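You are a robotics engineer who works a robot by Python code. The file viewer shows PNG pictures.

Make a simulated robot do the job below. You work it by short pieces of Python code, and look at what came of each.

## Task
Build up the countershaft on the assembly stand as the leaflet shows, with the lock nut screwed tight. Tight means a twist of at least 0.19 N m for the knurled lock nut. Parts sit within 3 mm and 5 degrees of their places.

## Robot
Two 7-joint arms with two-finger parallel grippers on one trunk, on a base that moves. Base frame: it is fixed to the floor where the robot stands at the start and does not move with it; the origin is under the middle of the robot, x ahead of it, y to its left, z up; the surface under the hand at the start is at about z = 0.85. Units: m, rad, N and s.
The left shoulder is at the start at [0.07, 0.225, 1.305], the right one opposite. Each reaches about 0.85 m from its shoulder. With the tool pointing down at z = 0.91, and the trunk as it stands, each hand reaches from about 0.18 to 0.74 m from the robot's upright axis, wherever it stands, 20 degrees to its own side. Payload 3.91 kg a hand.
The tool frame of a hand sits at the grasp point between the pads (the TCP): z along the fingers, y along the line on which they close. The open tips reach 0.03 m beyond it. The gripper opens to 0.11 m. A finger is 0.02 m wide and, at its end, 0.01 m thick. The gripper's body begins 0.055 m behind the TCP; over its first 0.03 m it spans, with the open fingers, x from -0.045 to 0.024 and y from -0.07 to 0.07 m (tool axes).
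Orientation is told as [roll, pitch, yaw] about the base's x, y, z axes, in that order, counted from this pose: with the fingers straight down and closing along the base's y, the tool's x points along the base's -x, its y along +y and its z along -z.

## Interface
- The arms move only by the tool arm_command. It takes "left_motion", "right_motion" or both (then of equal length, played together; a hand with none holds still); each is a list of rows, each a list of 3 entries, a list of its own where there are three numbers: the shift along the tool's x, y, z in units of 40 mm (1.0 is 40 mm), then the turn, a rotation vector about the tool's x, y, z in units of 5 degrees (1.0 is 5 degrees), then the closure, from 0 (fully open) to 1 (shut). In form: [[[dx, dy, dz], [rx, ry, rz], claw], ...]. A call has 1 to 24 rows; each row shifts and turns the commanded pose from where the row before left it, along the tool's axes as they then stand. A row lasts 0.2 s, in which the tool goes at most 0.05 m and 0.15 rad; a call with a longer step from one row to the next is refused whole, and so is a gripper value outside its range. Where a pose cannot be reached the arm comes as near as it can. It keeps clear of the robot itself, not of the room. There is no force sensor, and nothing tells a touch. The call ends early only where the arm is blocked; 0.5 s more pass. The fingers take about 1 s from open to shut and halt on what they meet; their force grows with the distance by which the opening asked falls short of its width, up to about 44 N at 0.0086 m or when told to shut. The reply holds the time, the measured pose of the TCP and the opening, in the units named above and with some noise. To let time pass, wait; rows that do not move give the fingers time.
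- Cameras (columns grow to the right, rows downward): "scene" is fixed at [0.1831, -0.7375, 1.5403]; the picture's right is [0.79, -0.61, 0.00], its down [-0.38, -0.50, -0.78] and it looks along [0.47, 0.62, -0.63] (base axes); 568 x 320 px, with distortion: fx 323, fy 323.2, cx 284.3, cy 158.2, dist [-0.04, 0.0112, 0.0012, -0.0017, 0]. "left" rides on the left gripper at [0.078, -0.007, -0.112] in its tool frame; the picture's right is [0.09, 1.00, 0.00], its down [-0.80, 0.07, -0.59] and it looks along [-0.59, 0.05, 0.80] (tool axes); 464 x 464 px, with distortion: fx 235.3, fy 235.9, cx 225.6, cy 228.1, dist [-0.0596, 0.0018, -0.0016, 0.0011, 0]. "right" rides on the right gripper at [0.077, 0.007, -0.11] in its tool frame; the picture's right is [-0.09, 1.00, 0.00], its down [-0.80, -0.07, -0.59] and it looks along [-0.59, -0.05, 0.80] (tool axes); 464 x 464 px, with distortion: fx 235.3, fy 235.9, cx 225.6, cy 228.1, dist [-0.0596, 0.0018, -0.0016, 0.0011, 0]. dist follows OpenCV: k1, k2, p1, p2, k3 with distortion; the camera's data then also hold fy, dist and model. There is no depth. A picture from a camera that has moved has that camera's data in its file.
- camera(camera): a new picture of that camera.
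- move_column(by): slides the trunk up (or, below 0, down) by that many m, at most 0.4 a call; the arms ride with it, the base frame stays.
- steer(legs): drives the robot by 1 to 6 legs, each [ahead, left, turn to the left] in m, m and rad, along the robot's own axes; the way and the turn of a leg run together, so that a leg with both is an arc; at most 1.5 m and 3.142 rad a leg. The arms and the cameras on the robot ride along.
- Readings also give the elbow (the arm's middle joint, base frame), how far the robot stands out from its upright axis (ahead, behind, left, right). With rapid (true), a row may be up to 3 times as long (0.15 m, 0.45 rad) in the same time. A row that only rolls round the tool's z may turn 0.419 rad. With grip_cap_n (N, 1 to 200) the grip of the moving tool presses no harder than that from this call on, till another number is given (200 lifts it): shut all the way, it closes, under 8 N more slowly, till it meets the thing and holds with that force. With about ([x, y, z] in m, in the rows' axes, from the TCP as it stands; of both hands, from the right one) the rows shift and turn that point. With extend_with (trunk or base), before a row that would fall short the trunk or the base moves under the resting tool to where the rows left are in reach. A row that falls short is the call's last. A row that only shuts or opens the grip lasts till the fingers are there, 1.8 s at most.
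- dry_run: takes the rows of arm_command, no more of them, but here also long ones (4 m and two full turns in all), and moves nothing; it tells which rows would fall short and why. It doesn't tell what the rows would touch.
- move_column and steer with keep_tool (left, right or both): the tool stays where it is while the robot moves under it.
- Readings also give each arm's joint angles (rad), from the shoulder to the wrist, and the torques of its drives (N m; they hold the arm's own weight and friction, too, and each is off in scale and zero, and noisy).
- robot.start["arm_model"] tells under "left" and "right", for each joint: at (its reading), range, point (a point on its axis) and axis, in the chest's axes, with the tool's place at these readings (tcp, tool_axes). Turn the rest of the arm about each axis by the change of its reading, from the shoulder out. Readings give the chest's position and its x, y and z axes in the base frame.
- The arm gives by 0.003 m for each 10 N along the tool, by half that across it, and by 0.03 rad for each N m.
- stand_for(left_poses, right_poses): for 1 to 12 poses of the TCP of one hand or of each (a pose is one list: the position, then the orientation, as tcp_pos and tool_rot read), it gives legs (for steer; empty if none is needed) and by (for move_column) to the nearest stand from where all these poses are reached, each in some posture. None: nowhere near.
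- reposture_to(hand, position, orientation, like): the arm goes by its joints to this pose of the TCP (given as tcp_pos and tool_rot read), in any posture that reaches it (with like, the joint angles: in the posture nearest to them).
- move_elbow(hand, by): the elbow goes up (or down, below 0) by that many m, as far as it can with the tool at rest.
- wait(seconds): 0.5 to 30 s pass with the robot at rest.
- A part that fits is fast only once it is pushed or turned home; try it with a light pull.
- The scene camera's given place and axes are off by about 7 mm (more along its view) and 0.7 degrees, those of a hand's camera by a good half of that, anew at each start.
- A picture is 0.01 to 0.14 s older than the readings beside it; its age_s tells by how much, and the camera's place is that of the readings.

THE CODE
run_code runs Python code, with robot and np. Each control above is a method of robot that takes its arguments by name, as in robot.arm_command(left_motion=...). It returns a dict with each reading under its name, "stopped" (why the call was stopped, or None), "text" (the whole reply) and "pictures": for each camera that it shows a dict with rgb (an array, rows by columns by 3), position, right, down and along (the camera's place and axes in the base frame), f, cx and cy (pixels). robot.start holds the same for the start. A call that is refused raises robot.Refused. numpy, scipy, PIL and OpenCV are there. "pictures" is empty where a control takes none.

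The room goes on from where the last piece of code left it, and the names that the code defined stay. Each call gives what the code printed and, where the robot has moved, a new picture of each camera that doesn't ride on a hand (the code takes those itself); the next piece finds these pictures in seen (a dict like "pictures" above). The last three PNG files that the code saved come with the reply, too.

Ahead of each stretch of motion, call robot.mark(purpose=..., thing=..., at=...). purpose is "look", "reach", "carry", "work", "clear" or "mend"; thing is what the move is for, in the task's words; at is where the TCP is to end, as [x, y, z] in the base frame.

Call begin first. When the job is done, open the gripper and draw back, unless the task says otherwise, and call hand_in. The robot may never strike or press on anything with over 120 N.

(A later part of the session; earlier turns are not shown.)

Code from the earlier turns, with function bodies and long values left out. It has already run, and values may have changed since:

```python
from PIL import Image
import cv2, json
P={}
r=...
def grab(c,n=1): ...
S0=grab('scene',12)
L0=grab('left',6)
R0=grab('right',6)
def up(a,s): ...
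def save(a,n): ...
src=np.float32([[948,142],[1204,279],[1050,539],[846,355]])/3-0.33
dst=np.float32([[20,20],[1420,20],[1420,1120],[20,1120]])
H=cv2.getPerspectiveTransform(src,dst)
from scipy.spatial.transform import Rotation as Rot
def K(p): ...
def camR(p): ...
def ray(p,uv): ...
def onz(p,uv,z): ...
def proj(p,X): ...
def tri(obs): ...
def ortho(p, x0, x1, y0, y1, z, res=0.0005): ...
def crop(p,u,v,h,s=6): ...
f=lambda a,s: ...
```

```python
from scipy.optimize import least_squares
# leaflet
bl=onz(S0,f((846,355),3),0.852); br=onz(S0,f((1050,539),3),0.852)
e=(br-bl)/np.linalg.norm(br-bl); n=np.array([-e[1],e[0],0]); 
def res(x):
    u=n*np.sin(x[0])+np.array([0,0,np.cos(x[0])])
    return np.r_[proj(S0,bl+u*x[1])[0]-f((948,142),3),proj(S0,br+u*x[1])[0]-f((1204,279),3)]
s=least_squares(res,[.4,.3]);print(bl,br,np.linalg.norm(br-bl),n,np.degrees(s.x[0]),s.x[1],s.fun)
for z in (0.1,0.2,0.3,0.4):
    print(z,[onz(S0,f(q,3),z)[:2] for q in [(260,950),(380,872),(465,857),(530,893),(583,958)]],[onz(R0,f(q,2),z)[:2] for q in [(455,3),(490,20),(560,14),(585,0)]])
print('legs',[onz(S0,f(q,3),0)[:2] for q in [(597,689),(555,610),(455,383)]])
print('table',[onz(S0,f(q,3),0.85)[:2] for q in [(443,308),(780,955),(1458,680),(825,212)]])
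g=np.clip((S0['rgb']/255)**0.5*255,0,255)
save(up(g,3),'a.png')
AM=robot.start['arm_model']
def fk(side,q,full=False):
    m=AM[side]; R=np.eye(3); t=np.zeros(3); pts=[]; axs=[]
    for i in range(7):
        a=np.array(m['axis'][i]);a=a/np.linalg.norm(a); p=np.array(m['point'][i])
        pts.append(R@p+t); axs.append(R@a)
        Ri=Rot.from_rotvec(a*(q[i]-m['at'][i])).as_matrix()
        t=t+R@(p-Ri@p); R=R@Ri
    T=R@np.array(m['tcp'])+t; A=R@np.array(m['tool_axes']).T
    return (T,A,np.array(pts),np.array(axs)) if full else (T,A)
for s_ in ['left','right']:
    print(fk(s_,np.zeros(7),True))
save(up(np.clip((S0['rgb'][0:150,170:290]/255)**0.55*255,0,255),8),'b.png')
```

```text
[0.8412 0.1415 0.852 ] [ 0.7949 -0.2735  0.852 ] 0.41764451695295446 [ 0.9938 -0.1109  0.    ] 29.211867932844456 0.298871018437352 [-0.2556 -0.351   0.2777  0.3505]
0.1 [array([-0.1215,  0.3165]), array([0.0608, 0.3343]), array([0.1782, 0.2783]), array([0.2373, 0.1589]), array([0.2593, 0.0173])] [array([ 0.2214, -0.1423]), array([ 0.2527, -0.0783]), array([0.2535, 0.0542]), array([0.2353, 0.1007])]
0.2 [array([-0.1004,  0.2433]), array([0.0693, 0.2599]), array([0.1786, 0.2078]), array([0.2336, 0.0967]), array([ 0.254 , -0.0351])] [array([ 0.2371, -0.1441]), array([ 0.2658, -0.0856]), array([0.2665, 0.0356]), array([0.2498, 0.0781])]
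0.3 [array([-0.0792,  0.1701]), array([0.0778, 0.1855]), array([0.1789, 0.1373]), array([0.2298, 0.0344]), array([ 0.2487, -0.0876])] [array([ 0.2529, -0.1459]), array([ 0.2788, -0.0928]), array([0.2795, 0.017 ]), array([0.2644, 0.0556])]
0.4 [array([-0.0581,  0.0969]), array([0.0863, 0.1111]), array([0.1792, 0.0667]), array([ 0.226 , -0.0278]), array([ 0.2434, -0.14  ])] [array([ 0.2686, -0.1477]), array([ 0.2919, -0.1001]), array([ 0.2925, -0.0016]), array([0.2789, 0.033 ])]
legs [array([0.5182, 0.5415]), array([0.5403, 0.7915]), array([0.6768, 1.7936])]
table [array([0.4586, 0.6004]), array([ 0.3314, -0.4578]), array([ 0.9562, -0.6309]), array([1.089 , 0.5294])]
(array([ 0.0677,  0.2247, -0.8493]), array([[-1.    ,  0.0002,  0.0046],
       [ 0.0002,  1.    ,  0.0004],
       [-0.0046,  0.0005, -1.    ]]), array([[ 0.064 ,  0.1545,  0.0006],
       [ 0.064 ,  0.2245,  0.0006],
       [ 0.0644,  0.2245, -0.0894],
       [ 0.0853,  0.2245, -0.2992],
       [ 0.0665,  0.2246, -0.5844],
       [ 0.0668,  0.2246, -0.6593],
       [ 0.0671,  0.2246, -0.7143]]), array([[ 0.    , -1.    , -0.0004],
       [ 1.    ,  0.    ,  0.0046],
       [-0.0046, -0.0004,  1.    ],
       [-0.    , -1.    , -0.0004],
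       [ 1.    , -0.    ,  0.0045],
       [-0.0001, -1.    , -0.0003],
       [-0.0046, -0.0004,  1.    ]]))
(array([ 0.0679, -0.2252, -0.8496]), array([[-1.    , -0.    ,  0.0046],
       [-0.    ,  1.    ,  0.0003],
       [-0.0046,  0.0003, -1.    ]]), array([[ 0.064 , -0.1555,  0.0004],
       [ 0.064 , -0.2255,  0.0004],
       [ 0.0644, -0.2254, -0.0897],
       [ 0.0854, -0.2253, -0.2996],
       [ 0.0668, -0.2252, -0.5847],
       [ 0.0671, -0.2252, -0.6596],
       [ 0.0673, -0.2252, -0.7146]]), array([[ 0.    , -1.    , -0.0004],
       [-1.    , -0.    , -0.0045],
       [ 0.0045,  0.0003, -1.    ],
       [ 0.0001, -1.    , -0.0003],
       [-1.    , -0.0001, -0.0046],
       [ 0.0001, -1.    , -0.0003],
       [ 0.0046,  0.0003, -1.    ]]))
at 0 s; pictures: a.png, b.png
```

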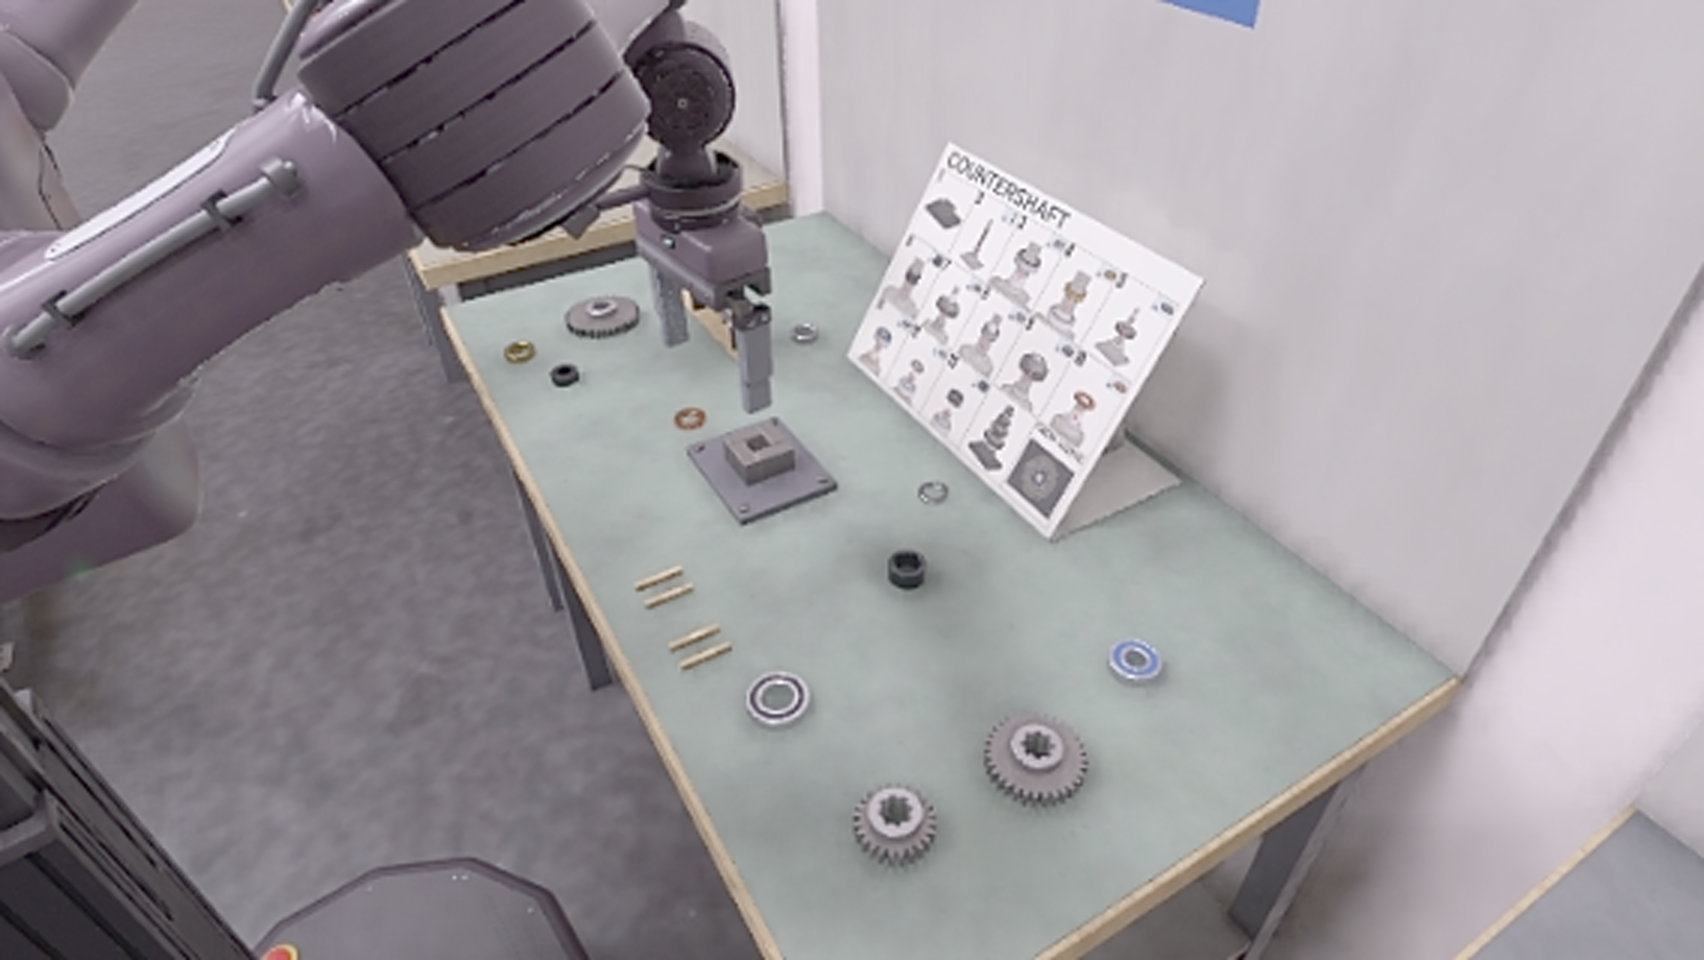

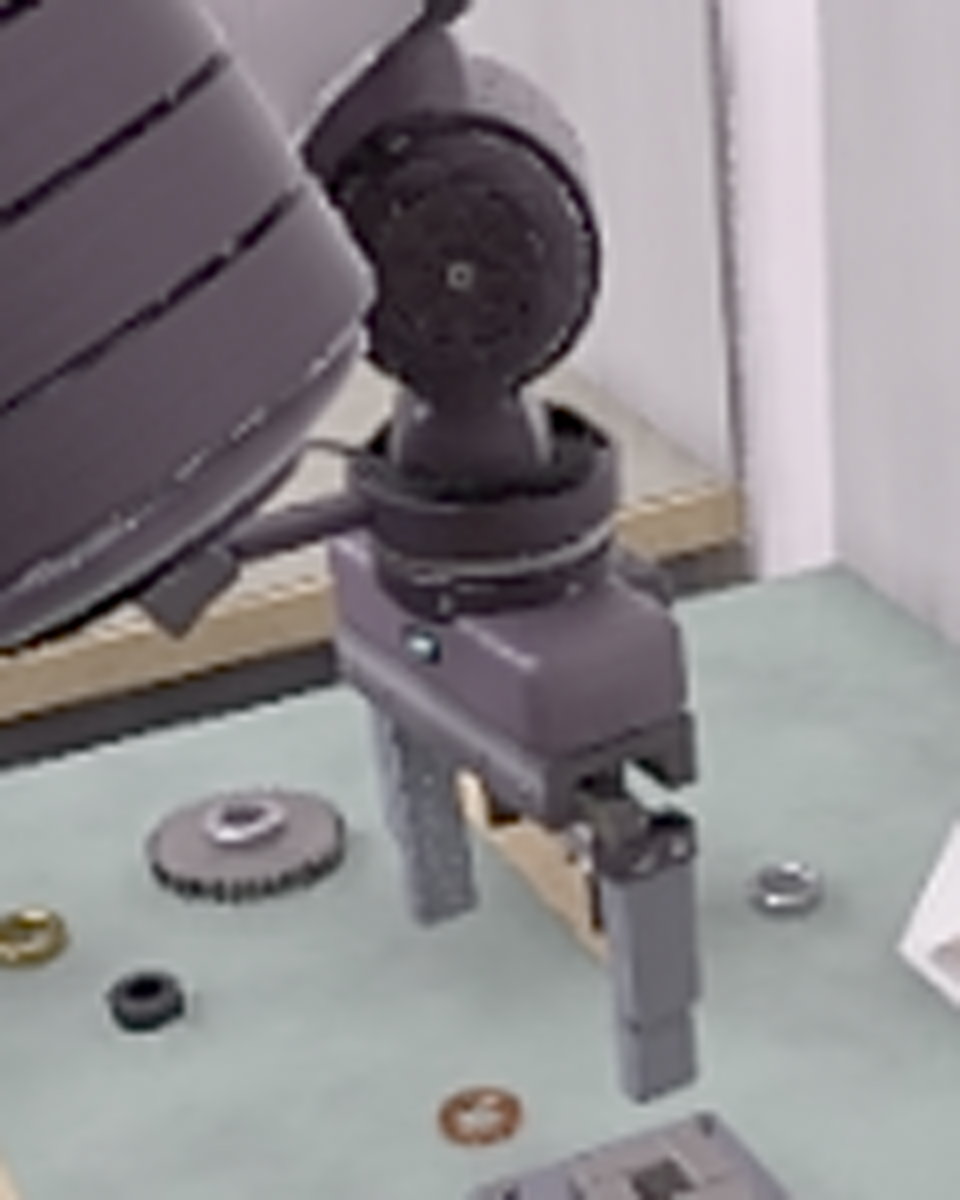

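```python
R_DOWN=np.diag([-1.,1,-1])
def rpy2R(r): return Rot.from_euler('xyz',r).as_matrix()@R_DOWN
def R2rpy(R): return Rot.from_matrix(R@R_DOWN.T).as_euler('xyz')
def Rz(d): return Rot.from_euler('z',d,degrees=True).as_matrix()
def toolR(camaz,tilt):
    # camaz: azimuth (deg) of the tool's +x (camera side); tilt>0: fingers lean toward that azimuth (camera high)
    a=np.radians(camaz);t=np.radians(tilt);h=np.array([np.cos(a),np.sin(a),0]);u=np.array([0,0,1.])
    z=h*np.sin(t)-u*np.cos(t); x=h*np.cos(t)+u*np.sin(t); return np.array([x,np.cross(z,x),z]).T
def ik(side,T,R,q0,w=0.002,qref=None):
    rg=np.array(AM[side]['range']); mid=rg.mean(1); half=(rg[:,1]-rg[:,0])/2
    if qref is None:qref=np.array(q0)
    def r(q):
        t,a=fk(side,q); return np.r_[t-T,0.2*Rot.from_matrix(a@R.T).as_rotvec(),w*(q-qref),w*2*((q-mid)/half)**3]
    s=least_squares(r,np.clip(q0,rg[:,0]+1e-3,rg[:,1]-1e-3),bounds=(rg[:,0],rg[:,1]),xtol=1e-5,ftol=1e-6,max_nfev=60)
    return s.x,np.linalg.norm(s.fun[:6])
def ikw(side,T,R,q0,base,dz):
    B=Rz(base[2]); Tc=B.T@(np.array(T)-np.array([base[0],base[1],0]))-np.array([0.0058,0.0008,1.3047+dz])
    q,e=ik(side,Tc,B.T@R,q0)
    el=B@(fk(side,q,True)[2][3]+np.array([0.0058,0.0008,1.3047+dz]))+np.array([base[0],base[1],0])
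    return q,e,el
for z in (0.88,0.89):
    print(onz(L0,(182.5,233.3),z),onz(L0,(286,249),z))
print(tri([(L0,(182.5,233.3)),(R0,f((813,476),2))]))
ST=np.array([0.622,0.007])
tests={'left':[('shaft pick',[.765,.31,.90],83,25),('shaft place',[.622,.007,1.0],83,-65),('shaft place2',[.622,.007,1.0],128,-65),('shaft place3',[.622,.007,1.0],173,-65),
 ('brass',[.51,.43,.875],0,45),('big',[.64,.44,.89],0,45),('B hi',[.622,.007,1.1],-45,45),('B lo',[.622,.007,.92],-45,45),('ring',[.837,.22,.875],0,45),('ring0',[.837,.22,.88],0,0),('cop',[.613,.147,.88],0,0),('nut',[.53,.33,.885],0,0),('top',[.622,.007,1.09],0,0)],
 'right':[('brg',[.453,-.277,.875],45,45),('B hi',[.622,.007,1.1],45,45),('B lo',[.622,.007,.92],45,45),('blk',[.636,-.227,.88],30,45),('mid',[.586,-.454,.89],0,45),('small',[.46,-.43,.89],0,45),('blue',[.733,-.44,.88],0,0),('washer',[.75,-.145,.88],0,0),('top',[.622,.007,1.09],0,0)]}
for base,dz in [((0.16,0,-7),0),((0.16,0,-7),-0.1)]:
    print(base,dz)
    for side in tests:
        for n,T,az,t in tests[side]:
            best=None
            for j7 in (-1.5,1.5):
                q0=np.array([1.0,0.6,-1.0,1.4,-0.5,0.0,j7])
                q,e,el=ikw(side,T,toolR(az,t),q0,base,dz)
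                if best is None or e<best[1]-1e-4: best=(q,e,el)
            print(side,n,np.round(best[0],2),round(best[1],4),np.round(best[2],2))
```

```text
[0.7643 0.2171 0.88  ] [0.7871 0.4328 0.88  ]
[0.7564 0.2188 0.89  ] [0.7785 0.4286 0.89  ]
(array([0.7675, 0.2162, 0.871 ]), [array([ 0.2, -1.5]), array([0. , 1.4])])
(0.16, 0, -7) 0
left shaft pick [ 1.36  0.6  -1.79  1.   -1.38 -0.36  0.45] 0.0002 [0.53 0.34 1.25]
left shaft place [ 0.66  0.88 -0.92  1.71 -0.89  0.43  0.6 ] 0.0001 [0.42 0.42 1.15]
left shaft place2 [-0.11  0.7  -0.4   2.15 -0.44 -0.39  0.65] 0.0001 [0.27 0.4  1.07]
left shaft place3 [-0.25  0.11 -0.78  2.11  0.92 -0.55 -0.32] 0.0001 [0.2  0.24 1.01]
left brass [ 0.21  1.74 -1.62  2.01  0.65 -0.3  -1.65] 0.0001 [0.29 0.51 1.34]
left big [ 0.45  1.64 -1.4   1.82  0.16 -0.27 -1.5 ] 0.0 [0.3  0.51 1.31]
left B hi [ 1.24  0.96 -1.26  2.29 -1.01 -0.53 -1.17] 0.0001 [0.46 0.43 1.25]
left B lo [ 0.71  0.92 -1.37  2.02 -0.3  -0.63 -1.91] 0.0001 [0.41 0.43 1.16]
left ring [ 0.78  0.85 -1.23  1.37 -0.3  -0.62 -1.56] 0.0 [0.44 0.41 1.16]
left ring0 [ 1.44  0.22 -2.47  0.5  -0.88  0.69 -0.84] 0.0005 [0.55 0.23 1.25]
left cop [ 1.31  0.8  -1.77  1.73 -1.21 -0.24 -0.54] 0.0001 [0.5  0.39 1.24]
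left nut [ 0.78  1.45 -1.3   1.99 -1.13 -0.28 -0.98] 0.0001 [0.34 0.5  1.27]
left top [ 2.03  0.36 -1.99  1.78 -1.24  0.38 -0.06] 0.0001 [0.53 0.27 1.43]
right brg [ 0.36  1.54 -1.41  2.11  0.02  0.02 -2.33] 0.0001 [ 0.18 -0.53  1.28]
right B hi [ 1.34  0.58 -1.38  2.06 -0.97 -0.49 -1.24] 0.0001 [ 0.44 -0.41  1.25]
right B lo [ 0.87  0.58 -1.47  1.82 -0.43 -0.6  -1.91] 0.0 [ 0.38 -0.4   1.14]
right blk [ 0.66  1.07 -1.32  1.83 -0.26 -0.32 -2.  ] 0.0 [ 0.27 -0.5   1.18]
right mid [ 0.5   1.47 -1.29  1.83 -0.01 -0.27 -1.68] 0.0 [ 0.19 -0.53  1.27]
right small [ 0.31  1.7  -1.51  2.1   0.42 -0.28 -1.81] 0.0001 [ 0.16 -0.53  1.32]
right blue [ 1.45  0.39 -2.33  0.58 -0.96  0.57 -1.28] 0.0004 [ 0.47 -0.37  1.26]
right washer [ 1.34 -0.03 -1.82  0.53 -1.25  0.09 -1.09] 0.0004 [ 0.49 -0.24  1.23]
right top [ 2.   -0.03 -1.94  1.48 -1.23  0.46 -0.19] 0.0001 [ 0.48 -0.24  1.42]
(0.16, 0, -7) -0.1
left shaft pick [ 1.75  0.62 -2.14  1.22 -1.43 -0.07  0.59] 0.0002 [0.53 0.34 1.24]
left shaft place [ 0.83  0.98 -0.89  1.89 -0.91  0.46  0.85] 0.0001 [0.43 0.44 1.09]
left shaft place2 [ 0.09  0.76 -0.3   2.33 -0.72 -0.51  1.04] 0.0002 [0.32 0.41 0.99]
left shaft place3 [-0.17 -0.13 -0.82  2.29  1.18 -0.66 -0.82] 0.0002 [0.21 0.17 0.91]
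left brass [ 0.44  2.11 -1.68  2.28  0.45 -0.22 -1.61] 0.0001 [0.23 0.49 1.33]
left big [ 0.71  1.89 -1.41  2.05 -0.09 -0.24 -1.42] 0.0001 [0.25 0.51 1.26]
left B hi [ 1.73  0.94 -1.39  2.31 -1.15 -0.23 -0.87] 0.0001 [0.47 0.42 1.24]
left B lo [ 0.87  0.97 -1.2   2.21 -0.73 -0.66 -1.54] 0.0001 [0.43 0.43 1.09]
left ring [ 0.89  0.96 -1.11  1.58 -0.61 -0.7  -1.39] 0.0 [0.44 0.43 1.09]
left ring0 [ 1.59  0.34 -2.09  0.6  -1.29  0.43 -1.13] 0.0003 [0.55 0.26 1.2 ]
left cop [ 1.7   0.83 -1.94  1.92 -1.28 -0.01 -0.37] 0.0001 [0.5  0.4  1.23]
left nut [-0.32  1.89 -0.08  2.2  -1.06  0.02 -0.77] 0.0002 [0.34 0.49 1.29]
left top [ 2.31  0.33 -2.02  1.75 -1.27  0.65 -0.09] 0.0001 [0.48 0.27 1.39]
right brg [ 0.55  1.82 -1.38  2.38 -0.13  0.04 -2.17] 0.0001 [ 0.14 -0.52  1.25]
right B hi [ 1.73  0.56 -1.43  2.08 -1.06 -0.23 -0.97] 0.0001 [ 0.44 -0.41  1.25]
right B lo [ 1.04  0.59 -1.34  1.99 -0.79 -0.62 -1.58] 0.0 [ 0.41 -0.41  1.08]
right blk [ 0.77  1.19 -1.17  2.05 -0.53 -0.36 -1.79] 0.0 [ 0.26 -0.51  1.12]
right mid [ 0.7   1.68 -1.25  2.05 -0.25 -0.26 -1.53] 0.0001 [ 0.16 -0.53  1.22]
right small [ 0.58  2.03 -1.54  2.35  0.17 -0.24 -1.7 ] 0.0001 [ 0.11 -0.5   1.3 ]
right blue [ 1.6   0.53 -2.03  0.71 -1.3   0.35 -1.47] 0.0002 [ 0.45 -0.4   1.21]
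right washer [ 1.62  0.08 -1.99  0.88 -1.28  0.3  -0.86] 0.0002 [ 0.5  -0.27  1.21]
right top [ 2.26 -0.04 -1.97  1.45 -1.24  0.74 -0.22] 0.0002 [ 0.44 -0.23  1.39]
at 0 s; pictures: none, as the robot has not moved
```

```python
for c in ['left','right']:
    ps=[robot.camera(camera=c)['pictures'][c] for i in range(8)]
    print(np.array([np.r_[p['position'],p['along'],p['right']] for p in ps]))
print(robot.dry_run(left_motion=[[[0,0,0],[0,0,0],0]]))
print(robot.stand_for(left_poses=[[.837,.22,.88,0,0,0]],right_poses=[[.733,-.44,.88,0,0,0]]))
```

```text
[[ 0.4717  0.2776  1.2502  0.5916  0.0522 -0.8046 -0.0879  0.9961 -0.0001]
 [ 0.4717  0.2776  1.2502  0.5916  0.0522 -0.8046 -0.0879  0.9961 -0.0001]
 [ 0.4717  0.2776  1.2502  0.5916  0.0522 -0.8046 -0.0879  0.9961 -0.0001]
 [ 0.4717  0.2776  1.2502  0.5916  0.0522 -0.8046 -0.0879  0.9961 -0.0001]
 [ 0.4717  0.2776  1.2502  0.5916  0.0522 -0.8046 -0.0879  0.9961 -0.0001]
 [ 0.4717  0.2776  1.2502  0.5916  0.0522 -0.8046 -0.0879  0.9961 -0.0001]
 [ 0.4717  0.2776  1.2502  0.5916  0.0522 -0.8046 -0.0879  0.9961 -0.0001]
 [ 0.4717  0.2776  1.2502  0.5916  0.0522 -0.8046 -0.0879  0.9961 -0.0001]]
[[ 0.4055 -0.1634  1.2704  0.5925 -0.0526 -0.8039  0.088   0.9962 -0.0003]
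 [ 0.4055 -0.1634  1.2704  0.5925 -0.0526 -0.8039  0.088   0.9962 -0.0003]
 [ 0.4055 -0.1634  1.2704  0.5925 -0.0526 -0.8039  0.088   0.9962 -0.0003]
 [ 0.4055 -0.1634  1.2704  0.5925 -0.0526 -0.8039  0.088   0.9962 -0.0003]
 [ 0.4055 -0.1634  1.2704  0.5925 -0.0526 -0.8039  0.088   0.9962 -0.0003]
 [ 0.4055 -0.1634  1.2704  0.5925 -0.0526 -0.8039  0.088   0.9962 -0.0003]
 [ 0.4055 -0.1634  1.2704  0.5925 -0.0526 -0.8039  0.088   0.9962 -0.0003]
 [ 0.4055 -0.1634  1.2704  0.5925 -0.0526 -0.8039  0.088   0.9962 -0.0003]]
{'stopped': None, 'text': 'every row is in reach', 'every row is in reach': '', 'pictures': {}}
{'stopped': None, 'text': 'legs: [[0.3, 0.0, 0.0]]\nby: 0.0', 'legs': [[0.3, 0.0, 0.0]], 'by': 0.0, 'pictures': {}}
at 0 s; pictures: scene
```

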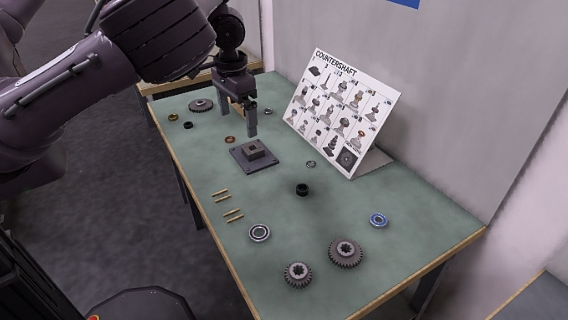

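```python
LOG=[]   # (side, tcp reading, rot reading, cam pos, cam R)
VIEWS={'L0':L0,'R0':R0,'S0':S0}
def logread(r):
    global last
    last=r
    for s in ('left','right'):
        p=robot.camera(camera=s)['pictures'][s]
        LOG.append((s,np.array(r[s+'_tcp_pos']),rpy2R(r[s+'_tool_rot']),np.array(p['position']),camR(p)))
for s,p in (('left',L0),('right',R0)):
    LOG.append((s,np.array(robot.start[s+'_tcp_pos']),rpy2R(robot.start[s+'_tool_rot']),np.array(p['position']),camR(p)))
robot.mark(purpose='reach',thing='shaft',at=[0.78,0.20,1.14])
r=robot.steer(legs=[[0.20,0.012,-0.12]])
print(r['text']); logread(r)
L1=grab('left',6);R1=grab('right',6);VIEWS.update(L1=L1,R1=R1)
for s,T,R,c,C in LOG: print(s,R.T@(c-T),Rot.from_matrix(R.T@C).as_rotvec())
save(up(L1['rgb'],2),'a.png');save(up(R1['rgb'],2),'b.png')
```

```text
time_s: 2.5
left_tcp_pos: [0.7825, 0.2168, 1.1397]
left_tool_rot: [0.0, 0.002, -0.121]
left_finger_gap: 0.1099
left_joint angles: [2.112, 0.7, -2.108, 1.428, -1.463, 0.424, 2.211]
left_joint torques: [16.97, -3.38, 11.12, -4.1, -0.26, 0.15, 0.34]
left_elbow: [0.5245, 0.3702, 1.4196]
right_tcp_pos: [0.6606, -0.2257, 1.162]
right_tool_rot: [-0.001, 0.005, -0.12]
right_finger_gap: 0.11
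right_joint angles: [2.164, 0.627, -1.958, 1.763, -1.463, 0.457, 2.639]
right_joint torques: [17.01, -0.77, 7.17, -3.06, -0.08, -0.01, -0.01]
right_elbow: [0.437, -0.4171, 1.442]
trunk travel left (down, up): [-0.8, 0.14]
robot x, y, heading: [0.2016, -0.0007, -0.12]
stands out: [0.605, 0.265, 0.485, 0.461]
chest position: [0.2062, -0.0001, 1.3049]
chest axes: [[0.9927, -0.1201, -0.0053], [0.1201, 0.9928, -0.0004], [0.0053, -0.0003, 1.0]]
left [ 0.0784 -0.0064 -0.1109] [-0.512  -0.4686  1.4289]
right [ 0.0791  0.0048 -0.1074] [-0.4828 -0.5291  1.5961]
left [ 0.0793 -0.0077 -0.1122] [-0.5119 -0.4713  1.4298]
right [ 0.0777  0.0053 -0.1082] [-0.4821 -0.5286  1.5972]
at 3 s; pictures: scene, a.png, b.png
```

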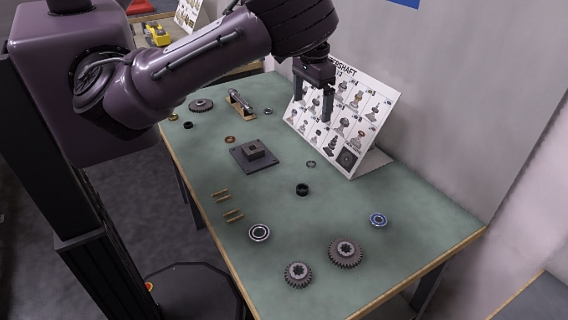

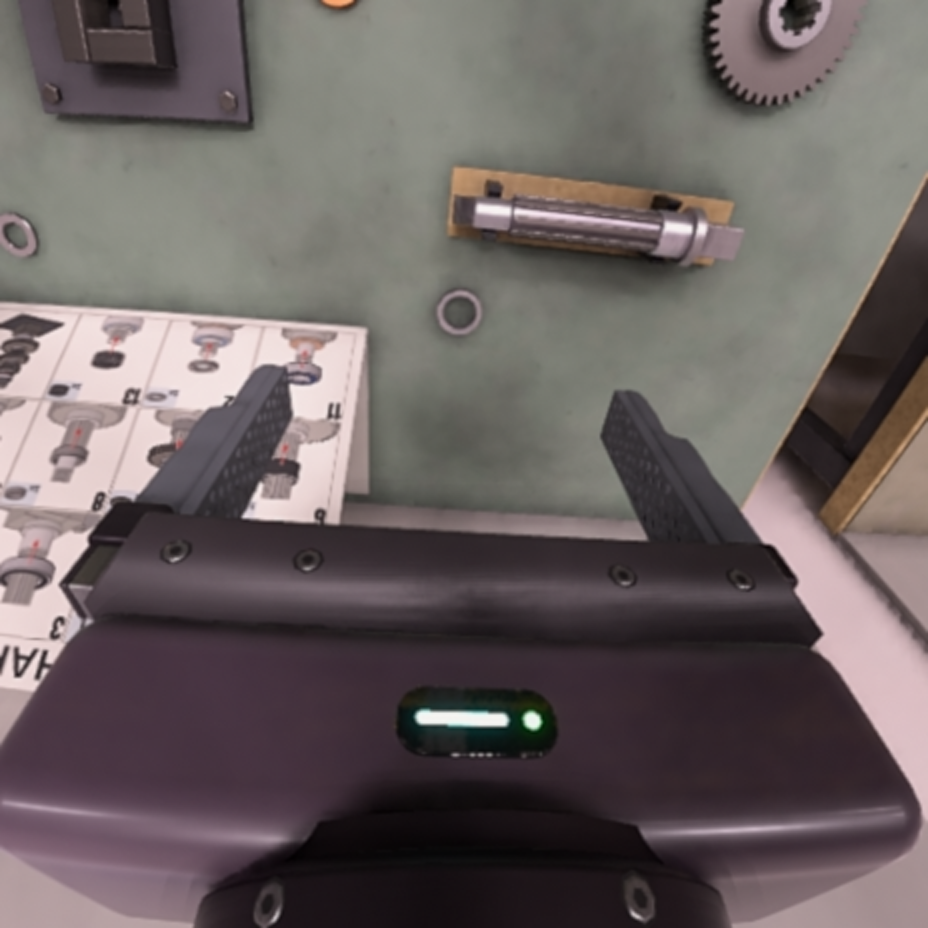

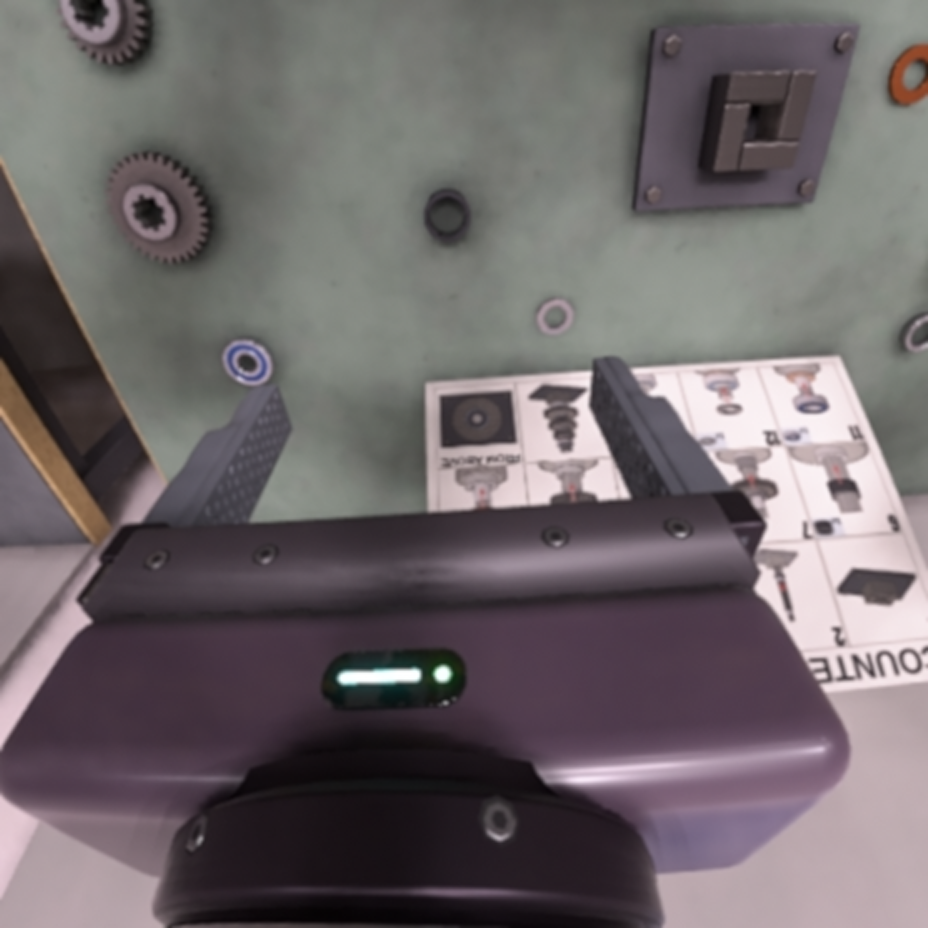

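```python
LU=n_=None
ln=np.array([0.9938,-0.1109,0]); lu=ln*np.sin(np.radians(29.2))+np.array([0,0,np.cos(np.radians(29.2))]); le=(br-bl)/np.linalg.norm(br-bl)
def leaf(p,a0=-0.01,a1=0.43,b0=-0.01,b1=0.31,res=0.0003):
    A,B=np.meshgrid(np.arange(a0,a1,res),np.arange(b1,b0,-res))
    X=bl+A[...,None]*le+B[...,None]*lu
    uv=proj(p,X.reshape(-1,3)).reshape(A.shape+(2,)).astype(np.float32)
    return cv2.remap(p['rgb'].astype(np.float32),uv[...,0],uv[...,1],cv2.INTER_CUBIC)
save(leaf(L1),'a.png');save(leaf(R1),'b.png')
save(ortho(L1,0.70,0.86,0.17,0.47,0.885,0.0002),'c.png')
```

```text
at 3 s; pictures: a.png, b.png, c.png
```

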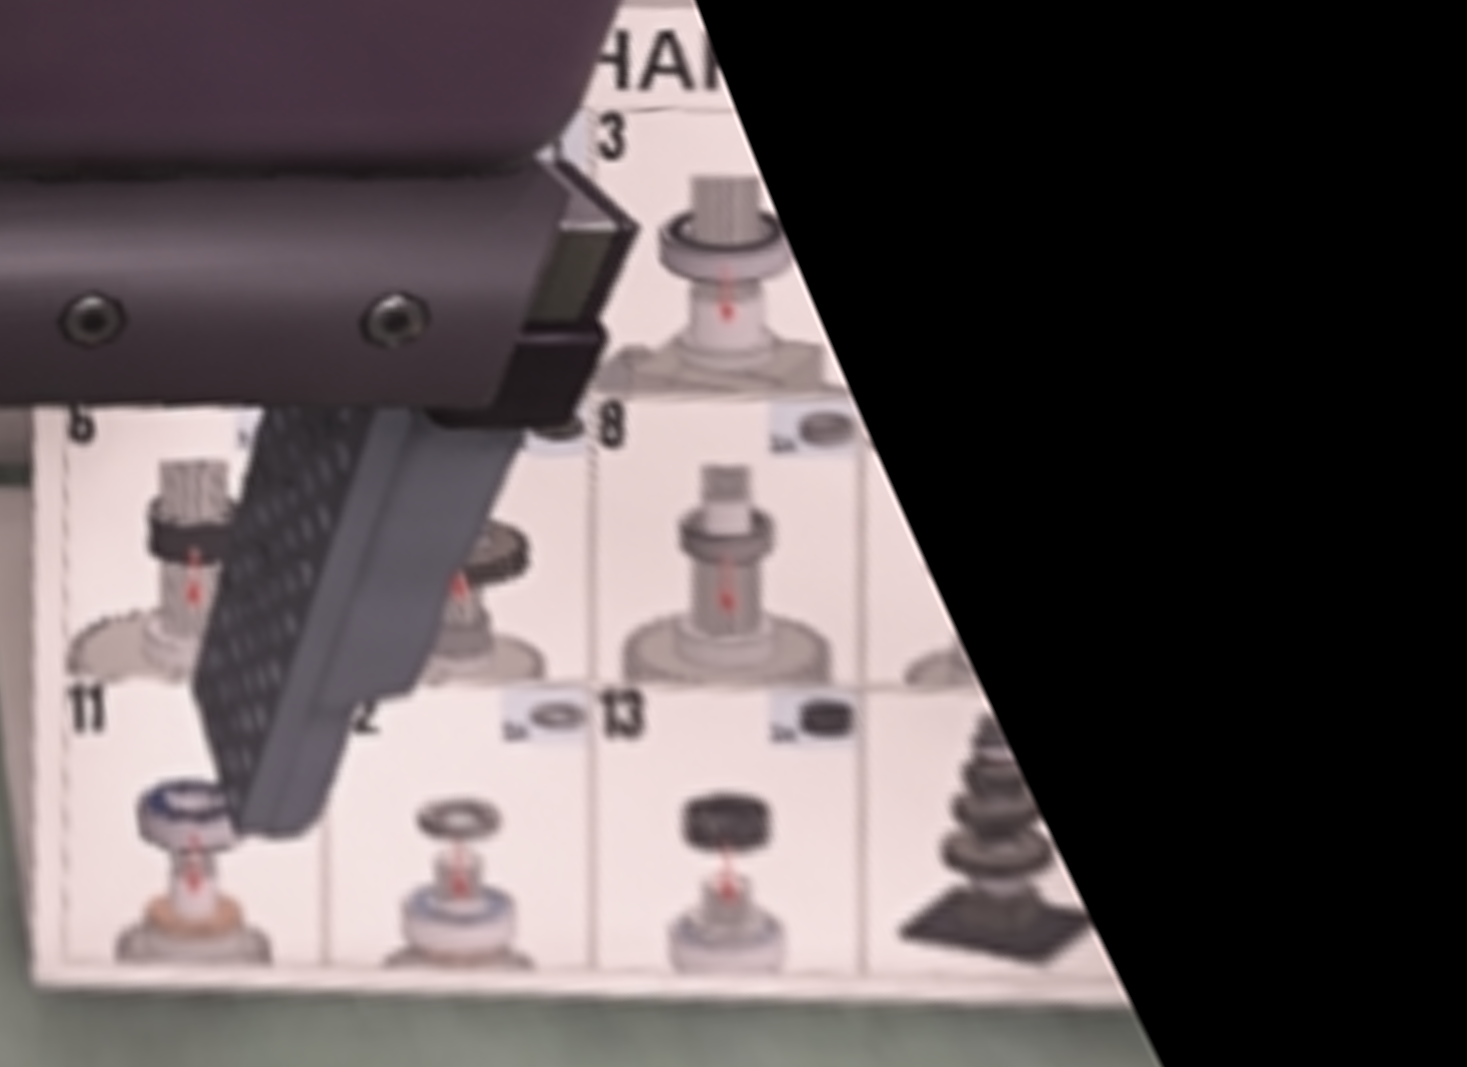

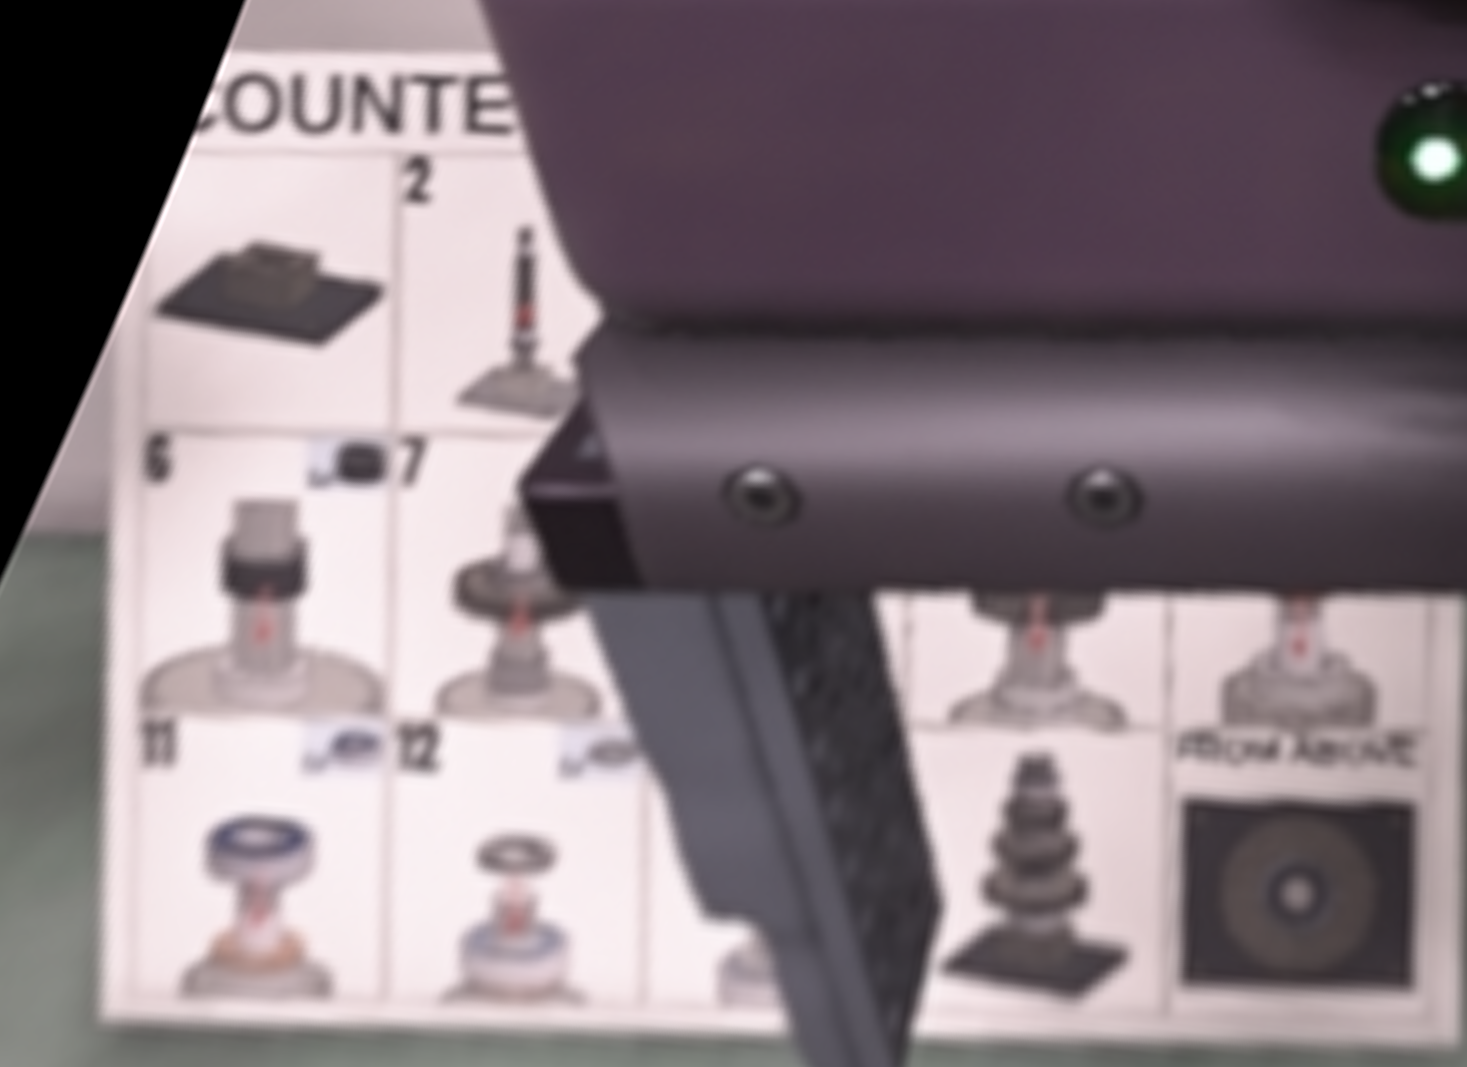

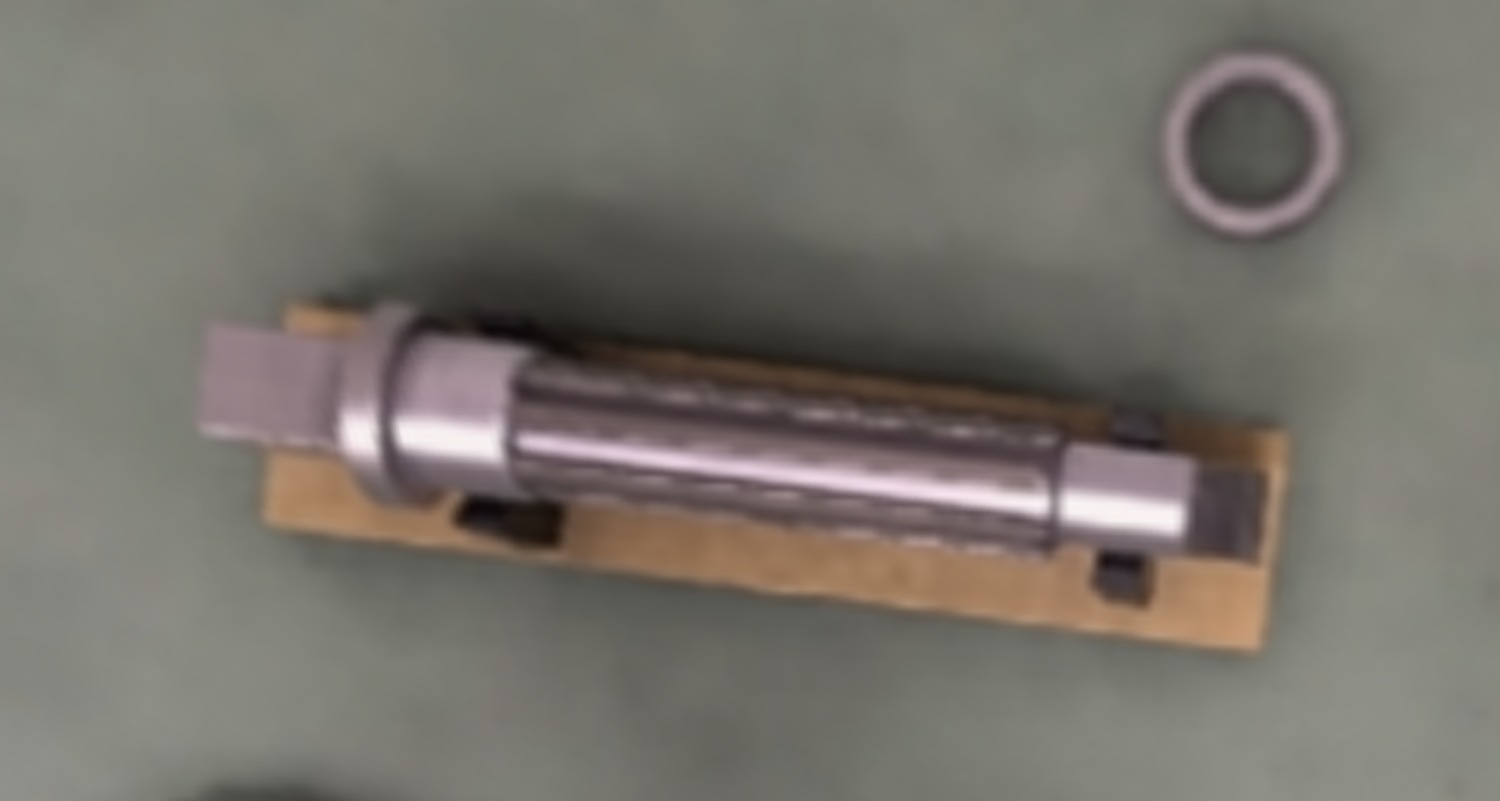

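```python
S1=grab('scene',10);VIEWS['S1']=S1
def zoom(p,u0,v0,u1,v1,s=8,gamma=1.0,grid=10,pts=None):
    M=np.float32([[s,0,-u0*s],[0,s,-v0*s]])
    a=cv2.warpAffine(p['rgb'].astype(np.float32),M,(int((u1-u0)*s),int((v1-v0)*s)),flags=cv2.INTER_CUBIC)
    a=(np.clip(a/255,0,1)**gamma*255).astype(np.uint8).copy()
    if grid:
        for u in range(int(np.ceil(u0/grid))*grid,int(u1),grid):
            x=int((u-u0)*s);cv2.line(a,(x,0),(x,8),(255,255,0),1);cv2.putText(a,str(u),(x+2,20),0,0.4,(255,255,0),1)
        for v in range(int(np.ceil(v0/grid))*grid,int(v1),grid):
            y=int((v-v0)*s);cv2.line(a,(0,y),(8,y),(255,255,0),1);cv2.putText(a,str(v),(10,y+4),0,0.4,(255,255,0),1)
    if pts is not None:
        for (u,v) in pts:
            if np.isfinite(u) and abs(u)<2000 and abs(v)<2000: cv2.circle(a,(int(round((u-u0)*s*16)),int(round((v-v0)*s*16))),20,(0,255,0),-1,cv2.LINE_AA,4)
    return a
def hcat(*a):
    h=max(x.shape[0] for x in a); return np.hstack([np.pad(x,((0,h-x.shape[0]),(0,4),(0,0))) for x in a])
def vcat(*a):
    w=max(x.shape[1] for x in a); return np.vstack([np.pad(x,((0,4),(0,w-x.shape[1]),(0,0))) for x in a])
print(L0['position'],L1['position'],R0['position'],R1['position'])
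save(hcat(zoom(L0,5,105,120,200,7,0.7),zoom(R1,310,5,435,110,7,0.7)),'a.png')
save(vcat(zoom(L0,170,205,300,265,10,0.8),zoom(L1,218,78,378,140,9,0.8)),'b.png')
save(zoom(S1,215,80,285,180,12,0.7),'c.png')
```

```text
[0.4717 0.2776 1.2502] [0.7031 0.2187 1.2521] [ 0.4055 -0.1634  1.2704] [ 0.5846 -0.2111  1.2706]
at 3 s; pictures: a.png, b.png, c.png
```

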